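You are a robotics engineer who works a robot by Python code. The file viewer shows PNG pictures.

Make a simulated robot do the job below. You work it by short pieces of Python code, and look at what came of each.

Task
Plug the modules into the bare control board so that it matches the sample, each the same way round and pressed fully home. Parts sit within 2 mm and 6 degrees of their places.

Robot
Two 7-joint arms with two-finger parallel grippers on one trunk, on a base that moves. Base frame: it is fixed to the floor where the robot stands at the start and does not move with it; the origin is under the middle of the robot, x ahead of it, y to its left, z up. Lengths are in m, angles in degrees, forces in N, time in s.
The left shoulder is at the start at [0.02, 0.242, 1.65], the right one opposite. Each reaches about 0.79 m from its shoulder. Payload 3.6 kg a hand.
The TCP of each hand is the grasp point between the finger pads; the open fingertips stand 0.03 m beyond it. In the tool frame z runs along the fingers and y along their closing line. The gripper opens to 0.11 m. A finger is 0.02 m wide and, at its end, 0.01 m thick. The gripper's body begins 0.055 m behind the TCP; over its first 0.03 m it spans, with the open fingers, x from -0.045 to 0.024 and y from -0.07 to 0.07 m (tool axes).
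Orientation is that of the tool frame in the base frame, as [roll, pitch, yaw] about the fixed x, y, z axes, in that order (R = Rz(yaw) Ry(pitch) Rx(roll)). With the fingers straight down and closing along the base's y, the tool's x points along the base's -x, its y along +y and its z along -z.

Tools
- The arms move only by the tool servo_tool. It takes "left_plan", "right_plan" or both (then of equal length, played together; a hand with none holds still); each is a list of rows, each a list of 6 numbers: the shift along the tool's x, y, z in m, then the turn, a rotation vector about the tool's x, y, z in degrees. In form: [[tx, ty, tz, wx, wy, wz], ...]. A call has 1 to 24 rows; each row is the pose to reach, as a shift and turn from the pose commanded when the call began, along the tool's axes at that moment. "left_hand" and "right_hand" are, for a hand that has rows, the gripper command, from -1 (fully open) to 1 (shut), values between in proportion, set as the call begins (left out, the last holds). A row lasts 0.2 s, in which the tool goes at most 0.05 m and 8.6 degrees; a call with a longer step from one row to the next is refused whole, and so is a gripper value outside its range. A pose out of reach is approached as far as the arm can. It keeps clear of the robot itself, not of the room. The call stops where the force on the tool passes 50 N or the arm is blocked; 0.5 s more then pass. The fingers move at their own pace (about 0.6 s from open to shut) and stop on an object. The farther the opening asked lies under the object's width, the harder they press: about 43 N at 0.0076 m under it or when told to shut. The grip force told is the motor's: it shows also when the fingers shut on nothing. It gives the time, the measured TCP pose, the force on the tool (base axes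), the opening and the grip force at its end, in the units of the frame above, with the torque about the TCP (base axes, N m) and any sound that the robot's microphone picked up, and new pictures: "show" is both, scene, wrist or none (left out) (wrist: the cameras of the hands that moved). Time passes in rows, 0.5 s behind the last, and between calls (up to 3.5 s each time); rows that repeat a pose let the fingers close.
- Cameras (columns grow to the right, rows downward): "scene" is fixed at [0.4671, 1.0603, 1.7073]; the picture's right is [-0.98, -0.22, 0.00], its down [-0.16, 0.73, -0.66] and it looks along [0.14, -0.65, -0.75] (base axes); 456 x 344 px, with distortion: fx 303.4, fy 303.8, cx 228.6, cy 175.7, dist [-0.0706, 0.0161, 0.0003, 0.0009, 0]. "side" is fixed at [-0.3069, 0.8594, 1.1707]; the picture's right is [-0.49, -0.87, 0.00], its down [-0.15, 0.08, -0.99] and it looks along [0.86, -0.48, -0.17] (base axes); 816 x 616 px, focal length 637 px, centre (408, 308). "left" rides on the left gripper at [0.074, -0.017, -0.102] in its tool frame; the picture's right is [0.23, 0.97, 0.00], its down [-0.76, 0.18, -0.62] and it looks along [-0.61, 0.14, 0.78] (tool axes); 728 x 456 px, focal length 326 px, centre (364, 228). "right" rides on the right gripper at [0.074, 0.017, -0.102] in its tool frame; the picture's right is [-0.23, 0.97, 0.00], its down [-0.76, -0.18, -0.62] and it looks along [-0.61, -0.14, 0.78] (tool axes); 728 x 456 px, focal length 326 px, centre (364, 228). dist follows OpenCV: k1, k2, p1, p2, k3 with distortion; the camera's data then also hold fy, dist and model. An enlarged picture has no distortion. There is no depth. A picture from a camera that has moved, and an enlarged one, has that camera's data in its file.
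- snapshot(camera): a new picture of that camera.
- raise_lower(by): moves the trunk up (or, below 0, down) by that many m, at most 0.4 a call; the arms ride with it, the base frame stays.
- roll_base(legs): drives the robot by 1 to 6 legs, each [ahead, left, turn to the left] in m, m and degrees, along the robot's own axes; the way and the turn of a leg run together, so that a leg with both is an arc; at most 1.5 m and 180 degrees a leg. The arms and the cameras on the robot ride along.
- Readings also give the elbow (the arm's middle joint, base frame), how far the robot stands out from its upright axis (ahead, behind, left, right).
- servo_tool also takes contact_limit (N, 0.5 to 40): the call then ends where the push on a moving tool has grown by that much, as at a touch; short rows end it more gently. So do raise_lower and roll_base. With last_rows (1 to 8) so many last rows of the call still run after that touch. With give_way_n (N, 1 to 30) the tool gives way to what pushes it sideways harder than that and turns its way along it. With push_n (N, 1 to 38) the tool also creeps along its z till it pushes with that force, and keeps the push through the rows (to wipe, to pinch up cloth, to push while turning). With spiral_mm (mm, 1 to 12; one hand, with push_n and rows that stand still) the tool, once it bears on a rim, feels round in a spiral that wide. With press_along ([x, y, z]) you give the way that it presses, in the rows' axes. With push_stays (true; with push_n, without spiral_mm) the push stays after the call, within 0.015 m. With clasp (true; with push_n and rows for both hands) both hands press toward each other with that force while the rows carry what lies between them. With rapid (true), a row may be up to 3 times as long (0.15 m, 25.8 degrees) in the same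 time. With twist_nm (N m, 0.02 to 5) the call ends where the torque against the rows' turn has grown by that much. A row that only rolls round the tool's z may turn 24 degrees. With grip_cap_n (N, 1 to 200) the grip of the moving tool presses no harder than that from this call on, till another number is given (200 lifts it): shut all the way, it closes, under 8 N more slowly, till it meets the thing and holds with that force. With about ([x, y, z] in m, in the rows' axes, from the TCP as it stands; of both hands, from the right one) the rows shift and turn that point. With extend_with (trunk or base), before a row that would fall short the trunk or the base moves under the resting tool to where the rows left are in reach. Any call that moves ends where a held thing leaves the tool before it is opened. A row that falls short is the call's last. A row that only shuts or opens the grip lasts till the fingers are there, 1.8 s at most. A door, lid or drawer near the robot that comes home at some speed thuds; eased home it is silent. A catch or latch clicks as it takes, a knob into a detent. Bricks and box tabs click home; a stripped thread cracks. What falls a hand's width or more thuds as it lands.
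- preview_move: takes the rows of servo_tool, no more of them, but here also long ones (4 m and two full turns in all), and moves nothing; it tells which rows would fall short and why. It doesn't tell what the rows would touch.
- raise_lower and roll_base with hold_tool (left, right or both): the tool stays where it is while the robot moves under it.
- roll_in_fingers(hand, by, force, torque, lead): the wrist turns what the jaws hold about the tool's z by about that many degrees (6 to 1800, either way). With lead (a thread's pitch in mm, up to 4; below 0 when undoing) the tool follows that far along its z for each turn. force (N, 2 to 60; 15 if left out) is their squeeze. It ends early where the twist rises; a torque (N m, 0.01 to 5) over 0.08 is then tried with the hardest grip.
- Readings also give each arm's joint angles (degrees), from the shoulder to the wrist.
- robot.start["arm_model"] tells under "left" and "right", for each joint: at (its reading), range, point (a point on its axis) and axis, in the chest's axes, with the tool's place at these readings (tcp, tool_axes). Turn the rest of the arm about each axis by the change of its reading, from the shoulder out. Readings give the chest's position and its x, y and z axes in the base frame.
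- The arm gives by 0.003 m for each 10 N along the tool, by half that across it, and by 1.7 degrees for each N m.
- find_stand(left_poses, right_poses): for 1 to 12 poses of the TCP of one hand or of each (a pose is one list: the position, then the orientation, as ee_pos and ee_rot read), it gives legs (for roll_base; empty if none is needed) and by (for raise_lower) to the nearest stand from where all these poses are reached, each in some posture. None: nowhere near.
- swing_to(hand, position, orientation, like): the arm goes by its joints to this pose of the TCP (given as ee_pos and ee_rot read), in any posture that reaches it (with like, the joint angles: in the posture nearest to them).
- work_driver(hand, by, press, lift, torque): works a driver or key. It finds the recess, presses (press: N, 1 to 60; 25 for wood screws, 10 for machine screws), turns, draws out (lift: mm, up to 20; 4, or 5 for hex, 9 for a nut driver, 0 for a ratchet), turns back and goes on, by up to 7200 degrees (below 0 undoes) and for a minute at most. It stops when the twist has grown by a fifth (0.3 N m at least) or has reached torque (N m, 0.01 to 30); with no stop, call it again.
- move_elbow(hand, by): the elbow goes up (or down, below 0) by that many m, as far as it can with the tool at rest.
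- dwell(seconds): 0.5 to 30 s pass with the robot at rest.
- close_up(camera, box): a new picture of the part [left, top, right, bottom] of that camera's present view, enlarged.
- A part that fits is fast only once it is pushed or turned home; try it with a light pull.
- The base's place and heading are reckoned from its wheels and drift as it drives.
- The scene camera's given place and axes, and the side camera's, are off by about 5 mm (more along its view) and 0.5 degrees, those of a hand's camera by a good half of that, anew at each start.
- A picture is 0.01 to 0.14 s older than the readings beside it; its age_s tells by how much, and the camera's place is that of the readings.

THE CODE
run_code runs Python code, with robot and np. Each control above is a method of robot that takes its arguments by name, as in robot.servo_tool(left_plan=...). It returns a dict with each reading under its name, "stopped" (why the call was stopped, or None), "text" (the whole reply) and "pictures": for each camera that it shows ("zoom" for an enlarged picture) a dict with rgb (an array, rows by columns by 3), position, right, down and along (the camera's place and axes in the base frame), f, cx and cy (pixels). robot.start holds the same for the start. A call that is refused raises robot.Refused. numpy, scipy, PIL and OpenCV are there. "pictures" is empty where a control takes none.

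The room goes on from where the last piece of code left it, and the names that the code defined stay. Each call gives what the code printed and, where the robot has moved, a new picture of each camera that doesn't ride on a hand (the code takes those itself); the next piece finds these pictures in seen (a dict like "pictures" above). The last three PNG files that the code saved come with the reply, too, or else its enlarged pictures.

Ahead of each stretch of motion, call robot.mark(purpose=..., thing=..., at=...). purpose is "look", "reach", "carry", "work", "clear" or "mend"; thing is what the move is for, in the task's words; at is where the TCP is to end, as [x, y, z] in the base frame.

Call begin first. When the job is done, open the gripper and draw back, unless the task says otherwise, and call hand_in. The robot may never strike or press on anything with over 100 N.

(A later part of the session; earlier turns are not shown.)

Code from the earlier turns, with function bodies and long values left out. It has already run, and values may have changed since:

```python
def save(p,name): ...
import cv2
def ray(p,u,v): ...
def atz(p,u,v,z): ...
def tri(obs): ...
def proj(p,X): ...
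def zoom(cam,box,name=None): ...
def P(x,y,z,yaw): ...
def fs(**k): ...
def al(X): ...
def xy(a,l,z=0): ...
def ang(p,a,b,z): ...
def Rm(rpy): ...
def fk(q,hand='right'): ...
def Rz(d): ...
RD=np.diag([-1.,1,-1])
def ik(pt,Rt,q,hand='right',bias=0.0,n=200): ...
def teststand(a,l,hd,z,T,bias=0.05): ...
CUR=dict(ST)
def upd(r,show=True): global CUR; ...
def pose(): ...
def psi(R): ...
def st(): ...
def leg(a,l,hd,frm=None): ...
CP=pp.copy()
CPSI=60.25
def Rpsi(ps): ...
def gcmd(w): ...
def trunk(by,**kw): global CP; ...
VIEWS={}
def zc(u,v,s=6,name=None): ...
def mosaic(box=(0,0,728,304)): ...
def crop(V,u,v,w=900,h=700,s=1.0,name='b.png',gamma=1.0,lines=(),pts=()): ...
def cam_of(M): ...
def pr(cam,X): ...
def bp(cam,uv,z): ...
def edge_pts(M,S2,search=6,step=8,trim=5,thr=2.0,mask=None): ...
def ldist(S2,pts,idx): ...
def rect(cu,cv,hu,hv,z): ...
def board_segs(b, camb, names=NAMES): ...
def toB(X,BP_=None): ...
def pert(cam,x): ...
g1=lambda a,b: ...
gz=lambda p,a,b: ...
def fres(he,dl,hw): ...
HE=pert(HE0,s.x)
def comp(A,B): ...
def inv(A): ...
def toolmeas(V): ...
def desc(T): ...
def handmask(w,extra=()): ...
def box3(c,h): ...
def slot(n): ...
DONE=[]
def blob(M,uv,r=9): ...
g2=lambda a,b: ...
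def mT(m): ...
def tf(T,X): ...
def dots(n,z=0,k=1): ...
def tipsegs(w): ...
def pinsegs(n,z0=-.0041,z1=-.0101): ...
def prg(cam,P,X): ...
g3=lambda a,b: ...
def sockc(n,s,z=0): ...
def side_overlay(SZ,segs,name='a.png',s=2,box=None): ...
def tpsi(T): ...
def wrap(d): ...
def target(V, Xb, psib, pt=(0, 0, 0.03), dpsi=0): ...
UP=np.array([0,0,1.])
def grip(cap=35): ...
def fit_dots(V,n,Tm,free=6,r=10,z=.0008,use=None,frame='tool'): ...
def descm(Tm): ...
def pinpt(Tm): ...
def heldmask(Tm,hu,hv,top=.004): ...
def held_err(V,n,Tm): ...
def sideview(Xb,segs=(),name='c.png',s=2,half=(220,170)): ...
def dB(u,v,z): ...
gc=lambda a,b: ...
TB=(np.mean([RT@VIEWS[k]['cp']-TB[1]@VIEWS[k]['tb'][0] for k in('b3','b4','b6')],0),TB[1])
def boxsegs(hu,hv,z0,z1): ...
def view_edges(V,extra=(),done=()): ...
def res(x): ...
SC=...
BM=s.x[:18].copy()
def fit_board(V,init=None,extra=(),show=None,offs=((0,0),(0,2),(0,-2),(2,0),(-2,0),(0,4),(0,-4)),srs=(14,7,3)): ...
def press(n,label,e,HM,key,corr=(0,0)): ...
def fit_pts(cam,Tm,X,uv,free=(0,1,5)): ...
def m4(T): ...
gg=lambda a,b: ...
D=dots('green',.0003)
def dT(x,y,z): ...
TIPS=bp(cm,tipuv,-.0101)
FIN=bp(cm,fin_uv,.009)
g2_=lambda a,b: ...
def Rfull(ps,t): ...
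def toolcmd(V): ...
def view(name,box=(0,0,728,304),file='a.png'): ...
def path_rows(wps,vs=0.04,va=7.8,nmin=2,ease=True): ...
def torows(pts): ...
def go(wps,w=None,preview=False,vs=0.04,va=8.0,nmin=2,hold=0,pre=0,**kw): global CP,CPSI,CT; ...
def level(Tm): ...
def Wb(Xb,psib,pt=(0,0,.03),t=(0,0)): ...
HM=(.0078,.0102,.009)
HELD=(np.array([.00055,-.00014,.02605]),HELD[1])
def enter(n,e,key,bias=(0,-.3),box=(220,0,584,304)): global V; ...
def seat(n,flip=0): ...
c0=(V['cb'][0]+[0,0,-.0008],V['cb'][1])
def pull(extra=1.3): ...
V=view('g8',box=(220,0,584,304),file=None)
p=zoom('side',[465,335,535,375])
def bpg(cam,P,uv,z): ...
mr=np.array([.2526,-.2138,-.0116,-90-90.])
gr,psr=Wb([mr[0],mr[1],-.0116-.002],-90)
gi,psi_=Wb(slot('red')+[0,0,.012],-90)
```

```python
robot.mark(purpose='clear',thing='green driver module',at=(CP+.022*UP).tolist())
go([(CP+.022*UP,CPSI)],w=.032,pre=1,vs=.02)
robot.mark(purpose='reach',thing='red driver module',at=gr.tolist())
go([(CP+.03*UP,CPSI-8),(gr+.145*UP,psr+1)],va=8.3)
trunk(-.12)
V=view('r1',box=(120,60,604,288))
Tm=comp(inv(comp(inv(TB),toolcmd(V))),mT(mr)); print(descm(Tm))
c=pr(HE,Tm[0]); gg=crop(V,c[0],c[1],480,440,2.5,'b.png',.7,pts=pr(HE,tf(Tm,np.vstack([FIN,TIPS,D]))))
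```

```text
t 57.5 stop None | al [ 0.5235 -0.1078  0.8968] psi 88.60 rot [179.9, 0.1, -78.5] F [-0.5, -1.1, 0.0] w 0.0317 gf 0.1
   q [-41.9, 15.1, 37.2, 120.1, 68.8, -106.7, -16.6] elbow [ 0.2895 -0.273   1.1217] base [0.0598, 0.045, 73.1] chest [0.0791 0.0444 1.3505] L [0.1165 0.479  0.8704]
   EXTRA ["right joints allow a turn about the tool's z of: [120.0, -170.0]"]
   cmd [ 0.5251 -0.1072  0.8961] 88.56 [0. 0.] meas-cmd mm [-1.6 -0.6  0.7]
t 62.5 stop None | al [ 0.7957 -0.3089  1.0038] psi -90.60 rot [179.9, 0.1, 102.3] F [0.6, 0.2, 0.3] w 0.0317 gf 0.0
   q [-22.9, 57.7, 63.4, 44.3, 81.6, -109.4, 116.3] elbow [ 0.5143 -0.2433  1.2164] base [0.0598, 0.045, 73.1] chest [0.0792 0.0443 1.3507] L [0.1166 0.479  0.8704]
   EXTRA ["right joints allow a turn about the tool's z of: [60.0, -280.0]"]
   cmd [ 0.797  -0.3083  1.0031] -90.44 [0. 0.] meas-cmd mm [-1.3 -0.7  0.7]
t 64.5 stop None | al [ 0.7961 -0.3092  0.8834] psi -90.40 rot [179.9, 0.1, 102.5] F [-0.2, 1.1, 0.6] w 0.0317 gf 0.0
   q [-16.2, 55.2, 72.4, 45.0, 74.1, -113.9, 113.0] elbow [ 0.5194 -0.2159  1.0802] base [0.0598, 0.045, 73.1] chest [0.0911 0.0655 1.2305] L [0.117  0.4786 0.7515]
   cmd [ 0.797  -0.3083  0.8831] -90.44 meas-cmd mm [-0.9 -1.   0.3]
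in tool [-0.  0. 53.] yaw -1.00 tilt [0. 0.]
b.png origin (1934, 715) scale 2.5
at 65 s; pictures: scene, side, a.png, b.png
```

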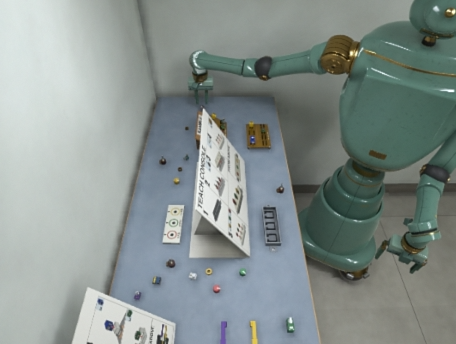

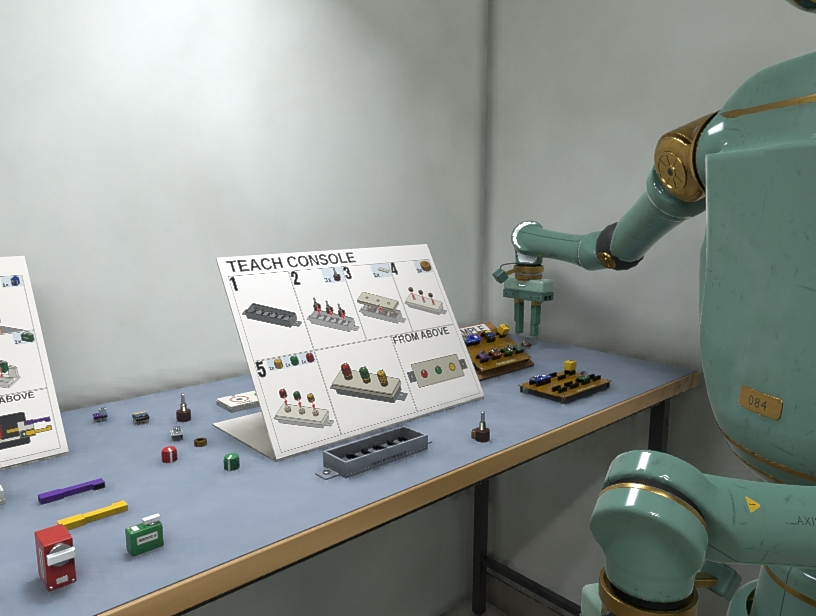

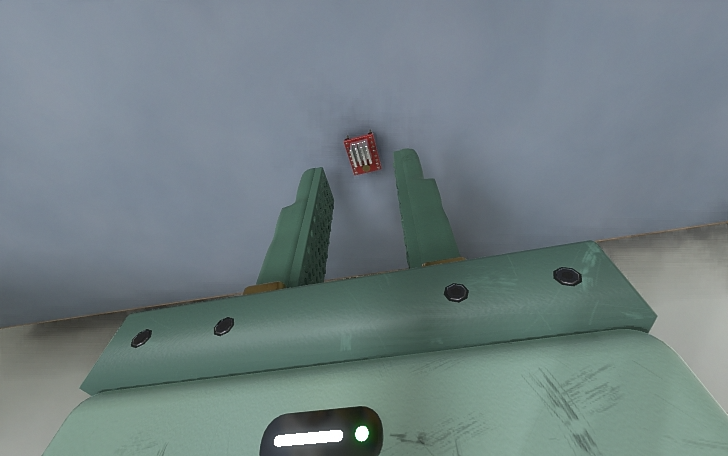

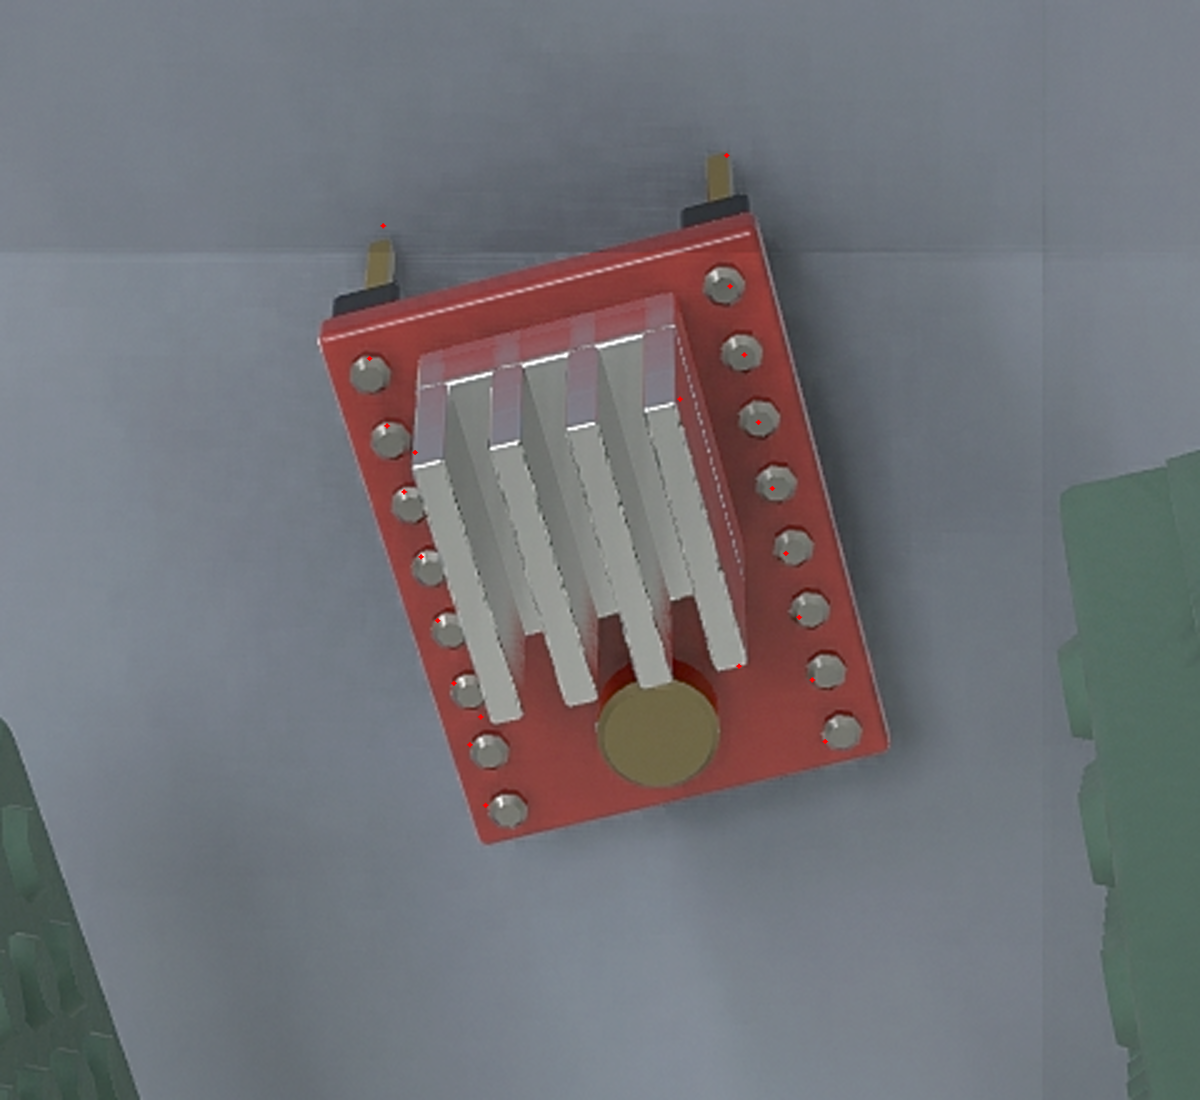

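```python
uv=np.array([gg(*p) for p in [(724,285),(741.5,352.5),(759,419),(776,484),(793,547),(809.5,609.5),(826,671),(842,731),(369.5,373.5),(390.5,439.5),(489,751),(507.5,810)]])
Tm=fit_pts(HE,Tm,D[[0,1,2,3,4,5,6,7,8,9,14,15]],uv,(0,1,2,5)); print(descm(Tm))
def myaw(Tm): R=RD@Tm[1]; return np.degrees(np.arctan2(R[1,1],R[0,1]))
def descend(Tm,zg=28.3,w=.022,dyaw=None):
    p=Tm[0]*1e3; y=myaw(Tm) if dyaw is None else dyaw
    return go([(CP+dT(p[0],p[1],(p[2]-zg)*.4),CPSI+y),(CP+dT(p[0],p[1],p[2]-zg),CPSI+y)],w=w,vs=.012)
assert abs(Tm[0][2]-.053)<.002
descend(Tm)
V=view('r2',box=(300,130,421,282),file=None)
Tm=(np.array([0,0,.028]),RD@Rz(-90))
gg=crop(V,2170,1100,500,440,2.4,'b.png',.7,pts=pr(HE,tf(Tm,np.vstack([FIN,TIPS]))))
SZ=sideview(mr[:3],s=4,half=(120,80),name='a.png')
```

```text
rms px 0.19 in tool [-0.71  0.15 54.15] yaw 1.84 tilt [0. 0.]
t 65.6 stop None | al [ 0.7968 -0.3078  0.8572] psi -88.70 rot [179.9, 0.1, 104.2] F [-0.7, -0.1, -0.1] w 0.0238 gf 0.1
   q [-14.2, 55.7, 68.8, 39.2, 71.4, -106.8, 106.2] elbow [ 0.5287 -0.2091  1.0808] base [0.0598, 0.045, 73.1] chest [0.0916 0.0659 1.2304] L [0.1152 0.4789 0.7506]
   EXTRA ["right joints allow a turn about the tool's z of: [70.0, -280.0]"]
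   cmd [ 0.7971 -0.309   0.8573] -88.59 [0. 0.] meas-cmd mm [-0.3  1.2 -0.1]
b.png origin (1920, 880) scale 2.4
at 66 s; pictures: scene, side, b.png, a.png
```

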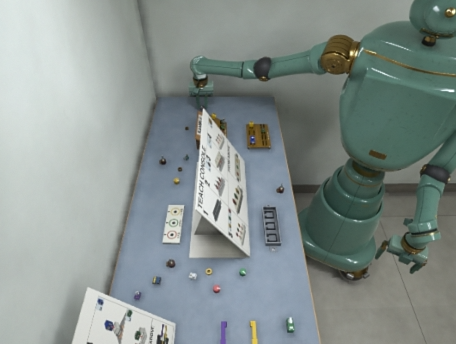

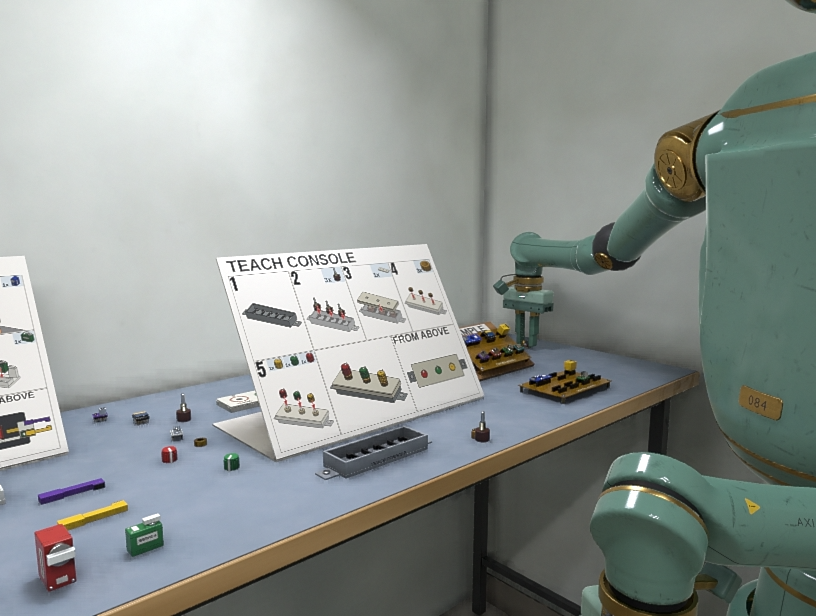

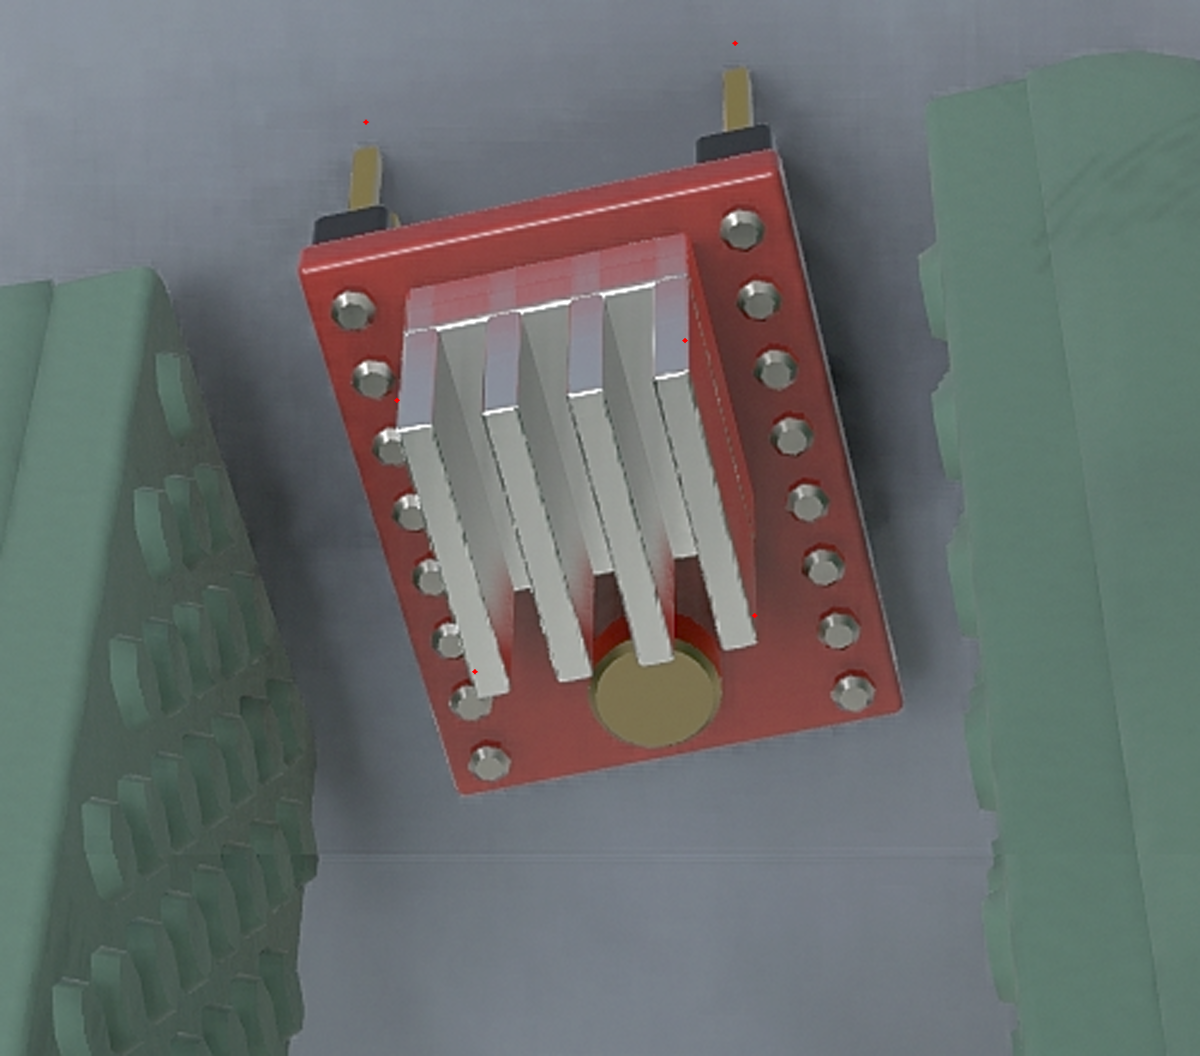

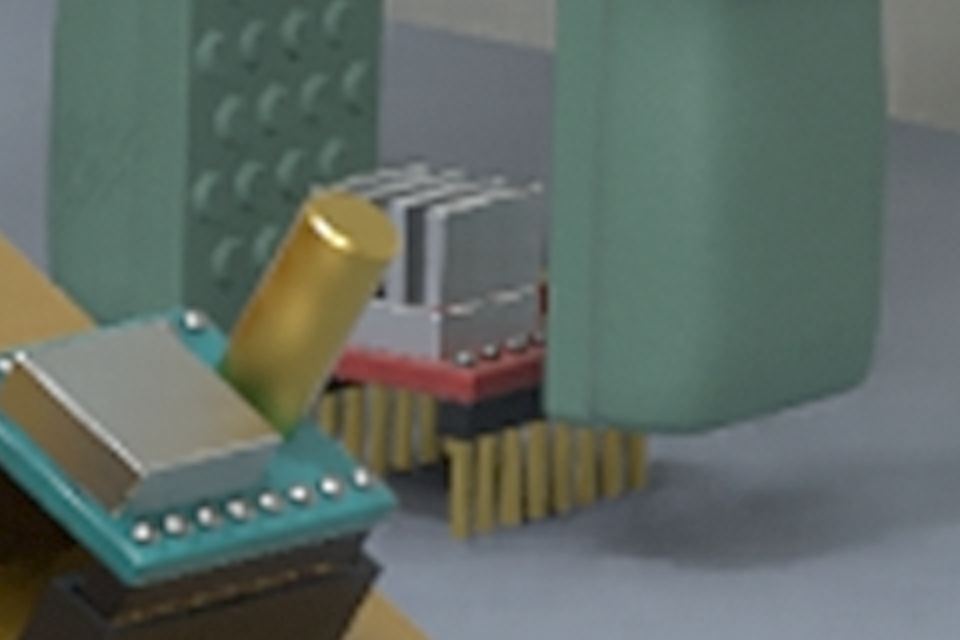

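```python
uv=np.array([gg(*p) for p in [(742,228.5),(758.5,299.5),(775.5,369),(791.5,436.5),(807.5,502.5),(823.5,567),(838.5,630.5),(853.5,692),(353,310.5),(372.5,379),(470,702.5),(489,763)]])
Tm=fit_pts(HE,Tm,D[[0,1,2,3,4,5,6,7,8,9,14,15]],uv,(0,1,2,5)); print(descm(Tm))
assert .0270<Tm[0][2]<.0286
grip(7)
V=view('r3',box=(300,130,421,282),file=None)
gg=crop(V,2170,1100,500,440,2.4,'b.png',.7,pts=pr(HE,tf(Tm,np.vstack([FIN,TIPS]))))
SZ=sideview(mr[:3],s=4,half=(120,80),name='a.png')
```

```text
rms px 0.21 in tool [-0.85 -0.08 27.71] yaw 0.09 tilt [0. 0.]
t 66.7 stop None | al [ 0.7969 -0.3083  0.8567] psi -88.50 rot [-179.8, 0.0, 104.4] F [0.3, -0.5, -1.0] w 0.0151 gf 6.4
   q [-14.2, 55.8, 68.7, 38.8, 71.3, -106.5, 105.9] elbow [ 0.5287 -0.2091  1.0808] base [0.0598, 0.045, 73.1] chest [0.0915 0.0658 1.2304] L [0.1152 0.4789 0.7505]
   EXTRA ['right_mean force: [0.4, 0.05, 0.01]', "right joints allow a turn about the tool's z of: [70.0, -280.0]"]
   cmd [ 0.7971 -0.309   0.8573] -88.59 [0. 0.] meas-cmd mm [-0.2  0.7 -0.6]
b.png origin (1920, 880) scale 2.4
at 67 s; pictures: scene, side, b.png, a.png
```

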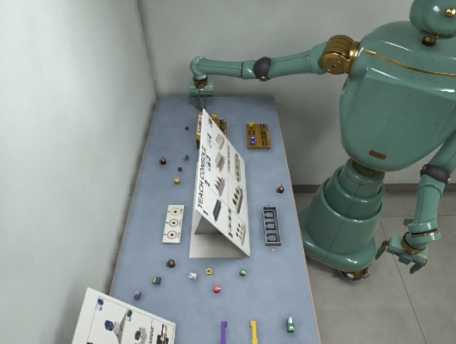

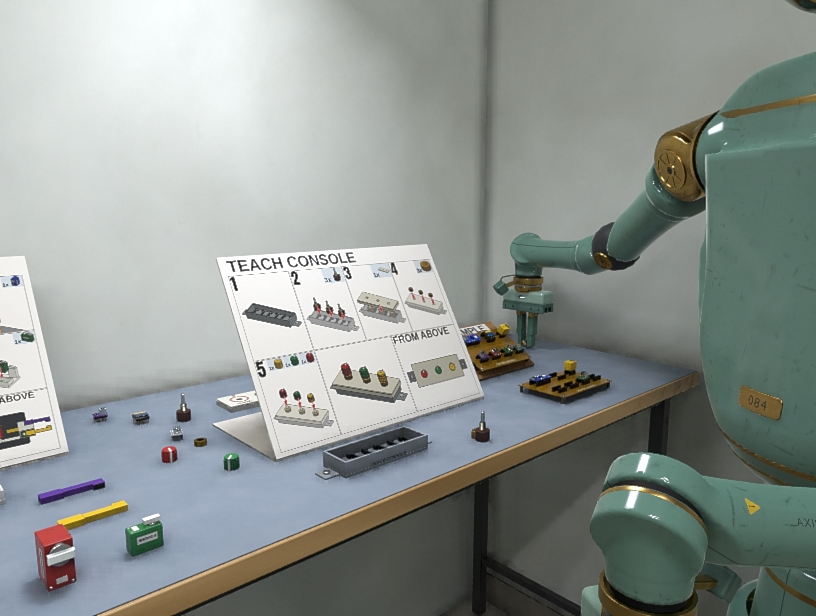

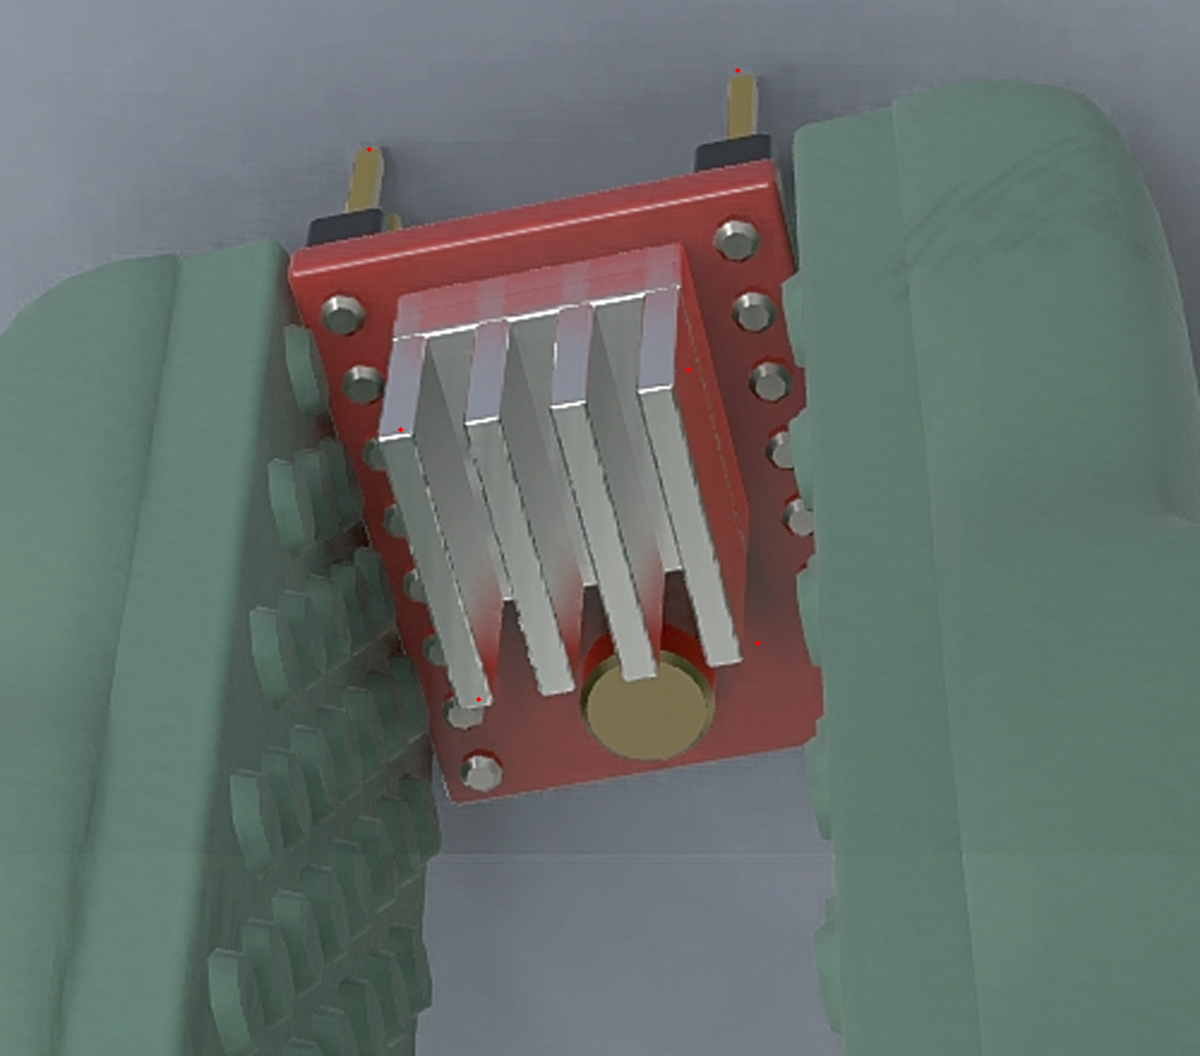

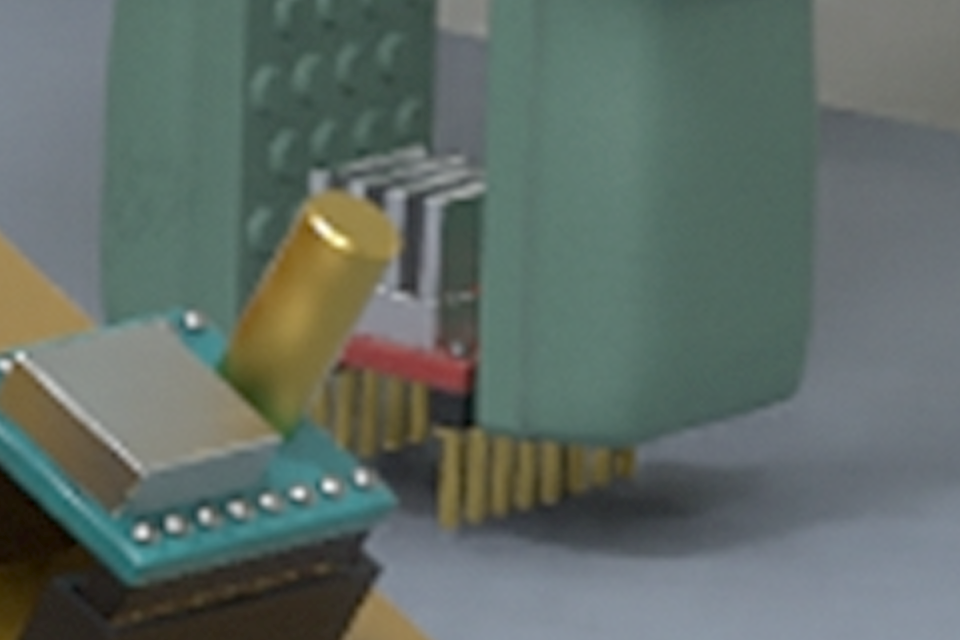

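```python
X=np.vstack([FIN,TIPS,D[[0,1,2,8,9,15]]])
uv=np.array([gg(*p) for p in [(378,440),(673,385),(742,660),(459,709),(744,73),(371,147),(737,240),(753.5,311.5),(770.5,381),(343,314.5),(362.5,384),(481,771)]])
HELD=fit_pts(HE,Tm,X,uv,range(6)); print(descm(HELD))
SZ=sideview(mr[:3],s=2,half=(330,280),name='a.png')
```

```text
rms px 0.38 in tool [-0.02 -0.1  25.77] yaw -0.01 tilt [ 0.29 -2.16]
at 67 s; pictures: a.png
```

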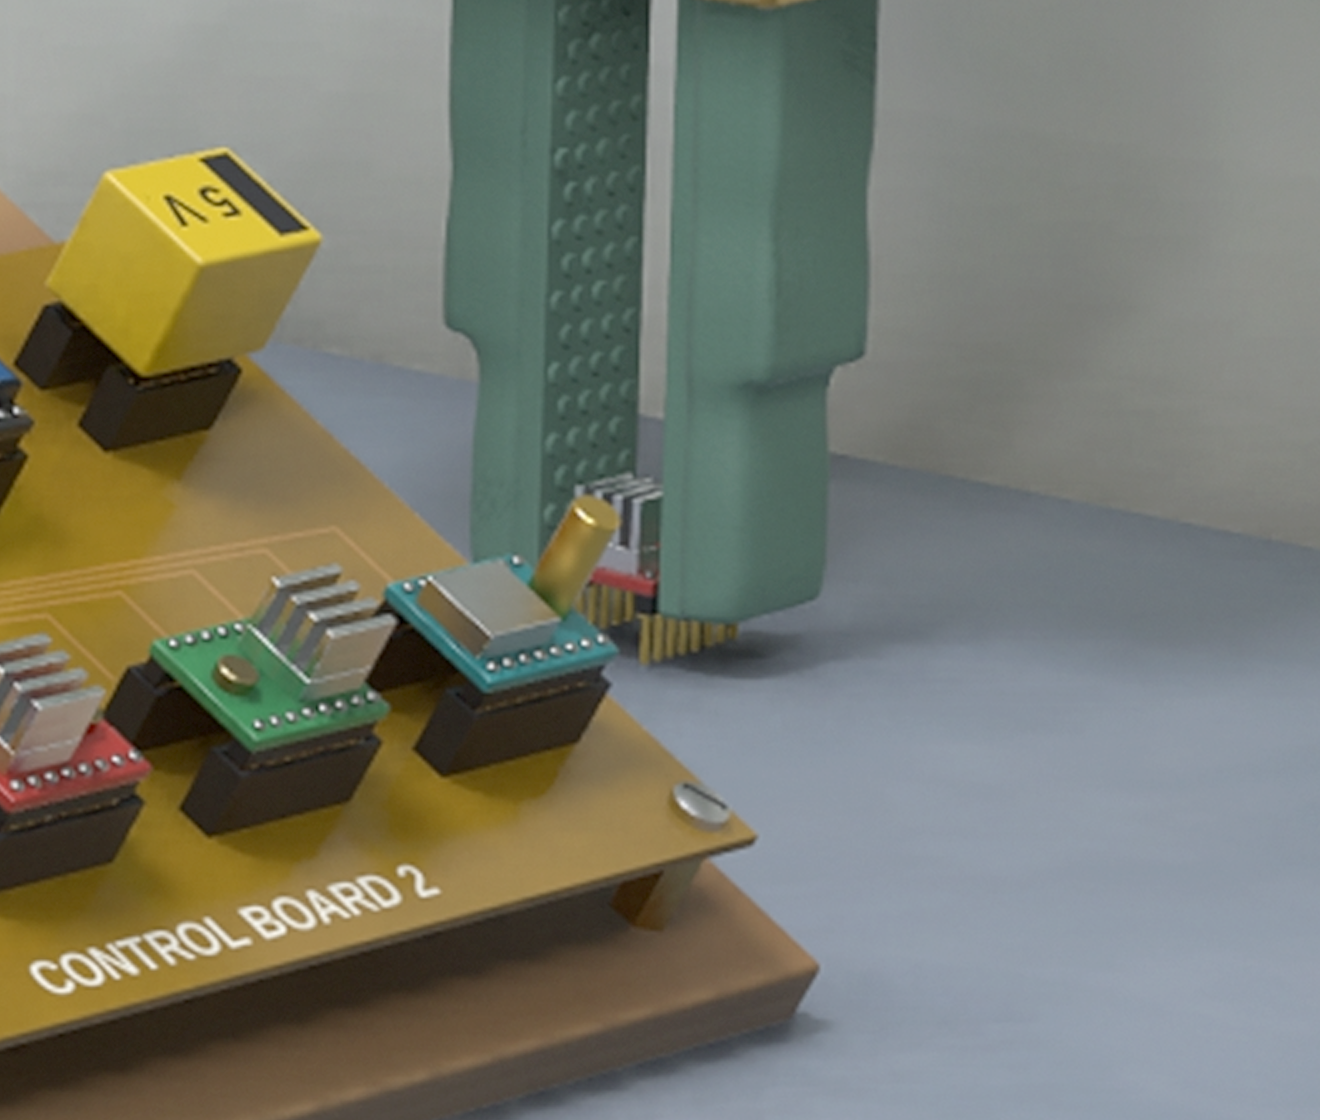

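```python
go([(CP+.0018*UP,CPSI)],w=.022,pre=1,nmin=1,hold=1)
V=view('r4',box=(300,130,421,282),file=None)
# automatic in-hand fit: straight edges of fins, board and pins, taken from the model
def fit_tmpl(Vref,Tref,V,T0,X,free=range(6),r=11,sr=14):
    G=lambda W:cv2.GaussianBlur(W['m']['rgb'][700:1600,1700:2700].astype(np.float32).max(2)**.6,(0,0),.8)
    E=lambda g:np.sqrt(np.hypot(cv2.Sobel(g,-1,1,0),cv2.Sobel(g,-1,0,1)))
    A=E(G(Vref));B=E(G(V));o=np.array([1700,700]);uv=[];keep=[]
    for i,(a,b) in enumerate(zip(pr(HE,tf(Tref,X))-o,pr(HE,tf(T0,X))-o)):
        t=cv2.getRectSubPix(A,(2*r+1,)*2,tuple(a)); w=cv2.getRectSubPix(B,(2*(r+sr)+1,)*2,tuple(b))
        m=cv2.matchTemplate(w,t,cv2.TM_CCOEFF_NORMED); y,x=np.unravel_index(m.argmax(),m.shape)
        if m.max()<.5 or min(x,y)==0 or max(x,y)==2*sr: continue
        sub=lambda l,c,rr:.5*(l-rr)/(l-2*c+rr)
        uv.append(o+b+[x-sr+sub(*m[y,x-1:x+2]),y-sr+sub(*m[y-1:y+2,x])]);keep.append(i)
    print(len(keep),'of',len(X),end=' '); T=fit_pts(HE,T0,X[keep],np.array(uv),free); print(descm(T)); return T
Tr2=Tm
XO=np.vstack([FIN,TIPS,D[[0,1,2,3,4,5,6,7,8,9,15]]])
T4=fit_tmpl(VIEWS['r2'],Tr2,V,(np.array([-.0003,0,.028]),Tm[1]),XO)
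T3=fit_tmpl(VIEWS['r2'],Tr2,VIEWS['r3'],HELD,X)
gg=crop(V,2170,1100,500,440,1.6,'b.png',.7,pts=pr(HE,tf(T4,XO)))
SZ=sideview(mr[:3],s=4,half=(120,80),name='a.png')
```

```text
t 67.4 stop None | al [ 0.7957 -0.3095  0.8586] psi -88.60 rot [-179.9, 0.1, 104.3] F [1.3, 0.1, 0.3] w 0.0223 gf 0.0
   q [-14.4, 55.7, 68.9, 39.4, 71.4, -107.0, 106.3] elbow [ 0.5245 -0.21    1.0804] base [0.0598, 0.045, 73.1] chest [0.0914 0.0659 1.2304] L [0.1152 0.4789 0.7505]
   EXTRA ["right joints allow a turn about the tool's z of: [70.0, -280.0]"]
   cmd [ 0.7971 -0.309   0.8591] -88.59 [0. 0.] meas-cmd mm [-1.5 -0.6 -0.5]
17 of 17 rms px 0.10 in tool [-0.1   0.24 28.52] yaw 0.04 tilt [ 0.16 -0.05]
12 of 12 rms px 0.39 in tool [-0.1  -0.12 25.84] yaw -0.08 tilt [ 0.05 -1.86]
b.png origin (1920, 880) scale 1.6
at 67 s; pictures: scene, side, b.png, a.png
```

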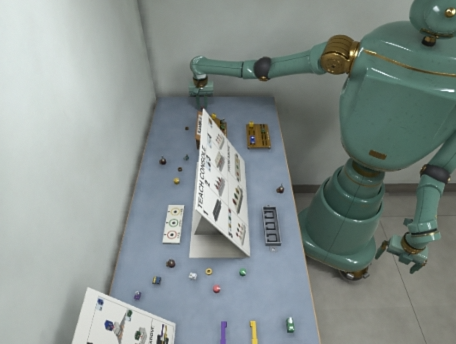

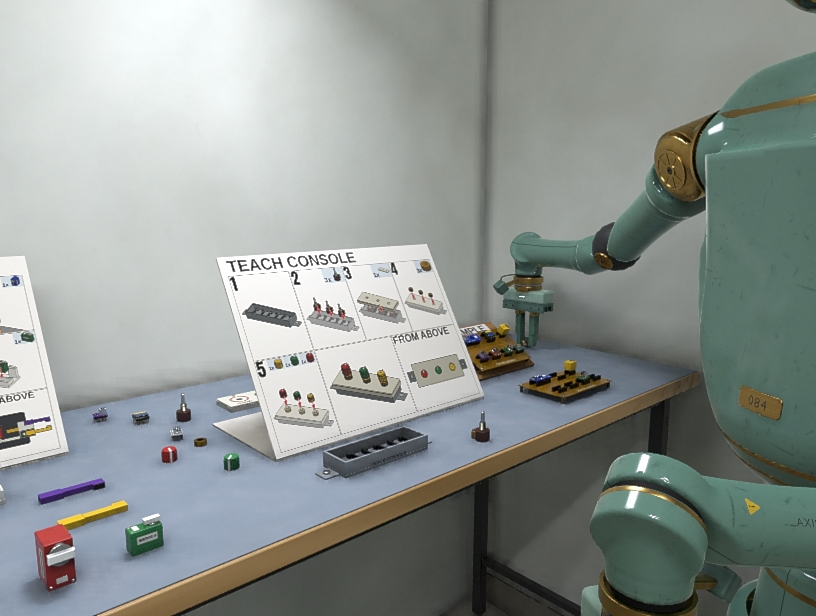

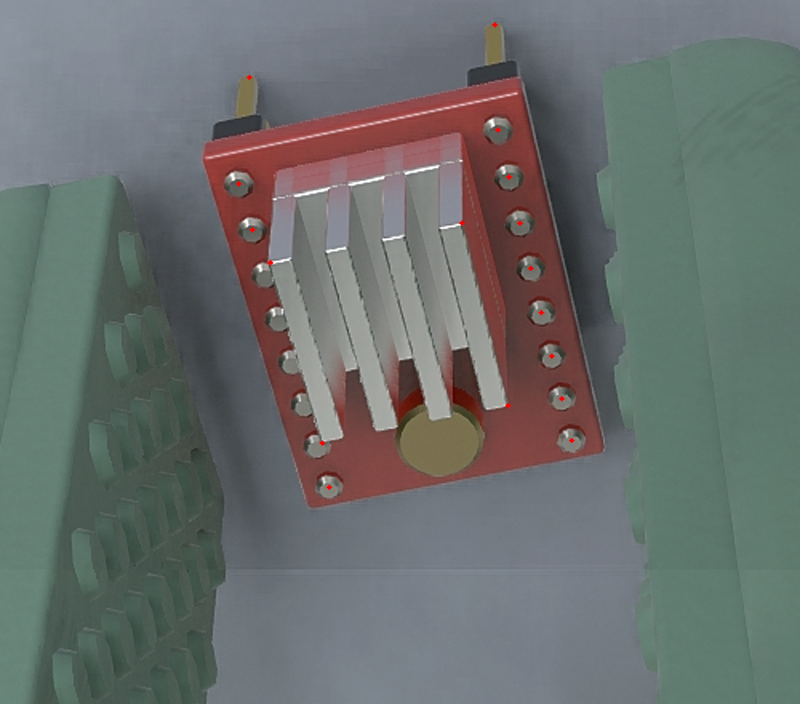

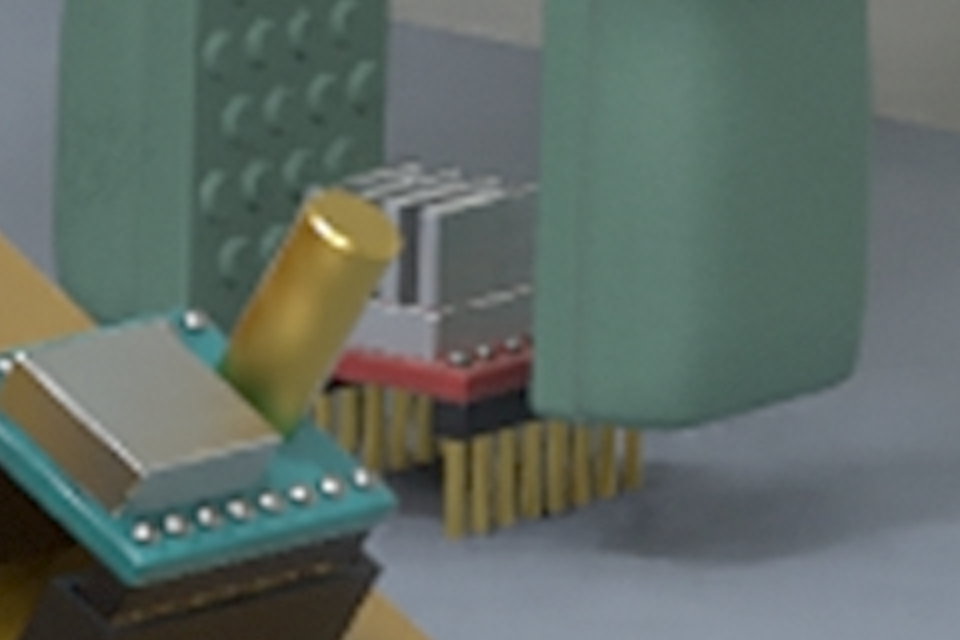

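```python
grip(35)
V=view('r5',box=(300,130,421,282),file=None)
HELD=fit_tmpl(VIEWS['r2'],Tr2,V,T4,X)
gg=crop(V,2170,1100,500,440,1.6,'b.png',.7,pts=pr(HE,tf(HELD,XO)))
SZ=sideview(mr[:3],s=4,half=(120,80),name='a.png')
```

```text
t 68.3 stop None | al [ 0.7952 -0.3093  0.8587] psi -88.60 rot [-179.9, 0.1, 104.3] F [-0.8, 0.4, 0.8] w 0.0149 gf 29.8
   q [-14.4, 55.6, 69.0, 39.6, 71.5, -107.2, 106.5] elbow [ 0.5287 -0.2085  1.081 ] base [0.0598, 0.045, 73.1] chest [0.0914 0.0659 1.2303] L [0.1151 0.4789 0.7505]
   EXTRA ['right_mean force: [-0.24, 0.09, -0.03]', "right joints allow a turn about the tool's z of: [70.0, -280.0]"]
   cmd [ 0.7971 -0.309   0.8591] -88.59 [0. 0.] meas-cmd mm [-1.9 -0.4 -0.4]
12 of 12 rms px 0.39 in tool [-0.07 -0.08 28.11] yaw -0.05 tilt [ 0.18 -1.25]
b.png origin (1920, 880) scale 1.6
at 68 s; pictures: scene, side, b.png, a.png
```

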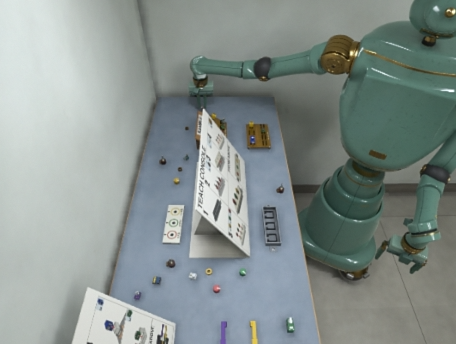

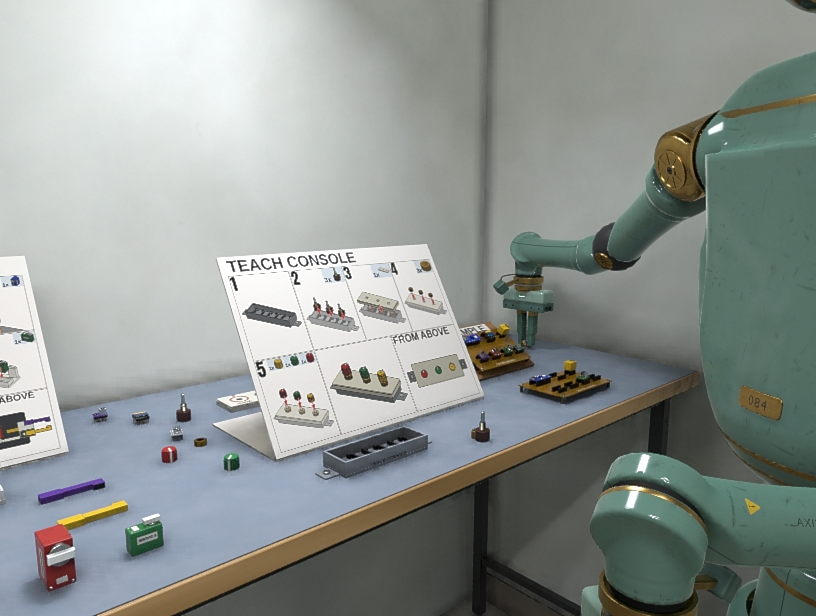

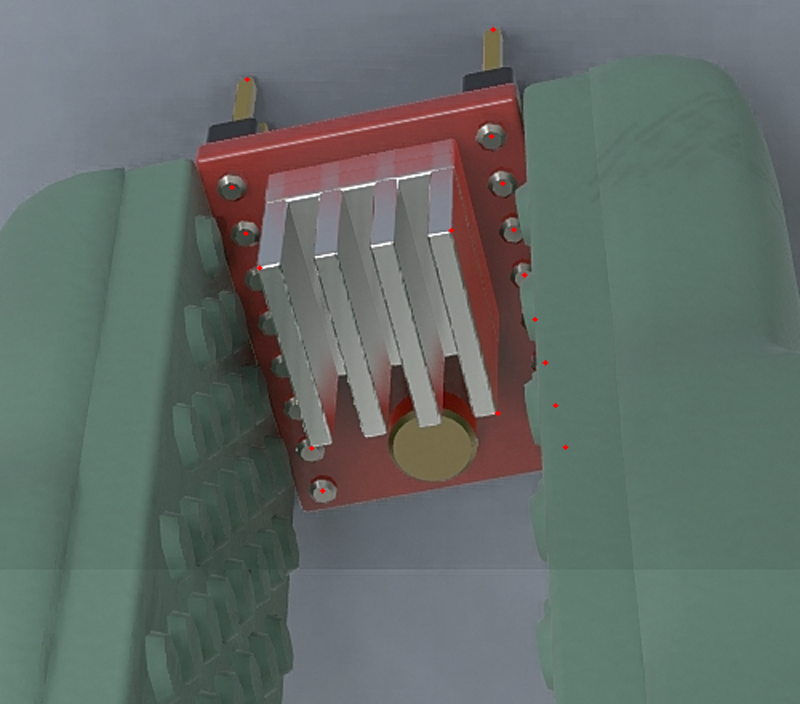

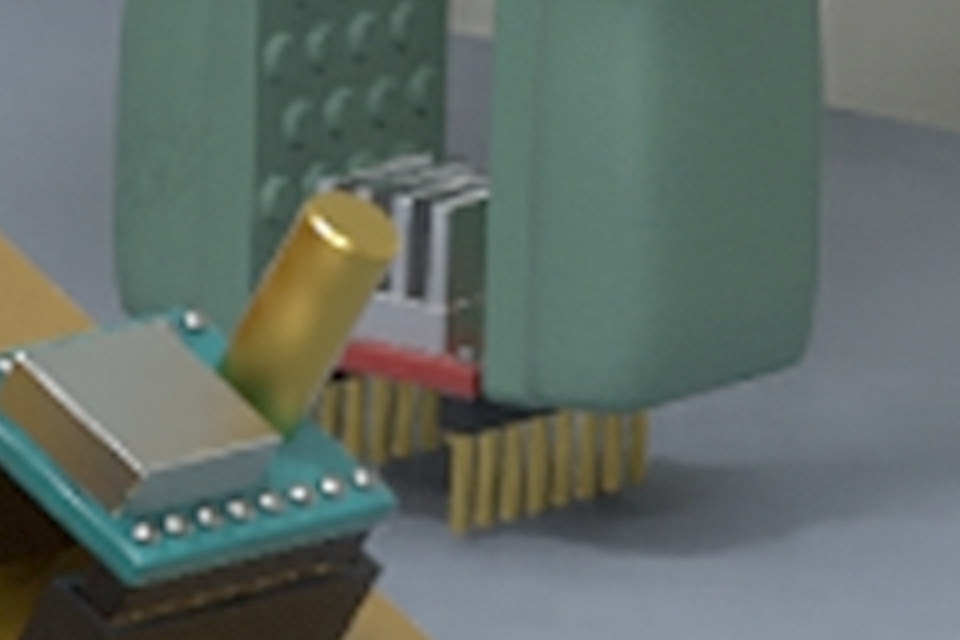

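```python
t=level(HELD); print(t)
g,ps=Wb(slot('red')+[-.0003,-.0005,.0035],-90,pinpt(HELD),t)
robot.mark(purpose='carry',thing='red driver module',at=(g-.010*UP).tolist())
trunk(.12)
wp=[(g+.04*UP,ps,t),(g,ps)]
txt=robot.preview_move(right_plan=torows(path_rows(wp,.03)))['text']; print(txt)
if 'every row' in txt:
    go(wp,vs=.03)
    V=view('r6',box=(220,0,704,304),file=None)
    HELD=fit_tmpl(VIEWS['r5'],HELD,V,HELD,X)
    fit_board(V,extra=heldmask(HELD,*HM),show='a.png'); e=held_err(V,'red',HELD)*1e3
    crop(V,2170,1050,500,520,1.8,'b.png',.7,pts=pr(HE,tf(HELD,X)))
    SZ=sideview(slot('red')+[0,0,.005],np.concatenate([tf(comp(V['tb'],HELD),pinsegs('red')[[0,8,15]]),board_segs(BM,SC[0],['red'])[4:]]),s=4,half=(120,110))
```

```text
[ 1.2547 -0.1801]
t 70.4 stop None | al [ 0.7968 -0.3092  0.977 ] psi -88.60 rot [180.0, 0.2, 104.3] F [0.2, -0.6, 0.7] w 0.0149 gf 30.0
   q [-5.2, 54.9, 73.2, 38.4, 56.6, -110.3, 105.0] elbow [ 0.5305 -0.203   1.1933] base [0.0598, 0.045, 73.1] chest [0.0795 0.044  1.35  ] L [0.117  0.4793 0.8679]
   cmd [ 0.7971 -0.309   0.9791] -88.59 meas-cmd mm [-0.3 -0.2 -2.1]
every row is in reach
t 75.1 stop None | al [ 0.5253 -0.0702  0.8829] psi -91.30 rot [-178.7, 0.1, 101.6] F [0.0, -0.1, -0.1] w 0.0148 gf 30.0
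   q [53.4, -12.8, 120.0, 117.7, -9.6, -97.0, 60.9] elbow [0.3745 0.1622 1.1462] base [0.0598, 0.045, 73.1] chest [0.0785 0.0434 1.3508] L [0.1155 0.4788 0.8703]
   EXTRA ["right joints allow a turn about the tool's z of: [150.0, -50.0]"]
   cmd [ 0.5267 -0.07    0.8834] -91.44 [ 1.25 -0.18] meas-cmd mm [-1.5 -0.3 -0.5]
11 of 12 rms px 0.38 in tool [-0.28 -0.17 28.35] yaw 0.04 tilt [-0.03 -1.66]
board fit n 501 med 0.19 inl 0.88 tool in board [-24.04  19.1   42.02] psi -89.94 lean(top toward a,l) [1.33 0.58] | cmd in board [-23.53  17.64  41.7 ]
a.png origin (1297, 0) scale 0.45
pin tips rel. slot mouth (mm) [-0.88  0.46  3.59] yaw -179.90 tilt [-0.33  0.61]
b.png origin (1920, 790) scale 1.8
at 75 s; pictures: scene, side, a.png, b.png, c.png
```

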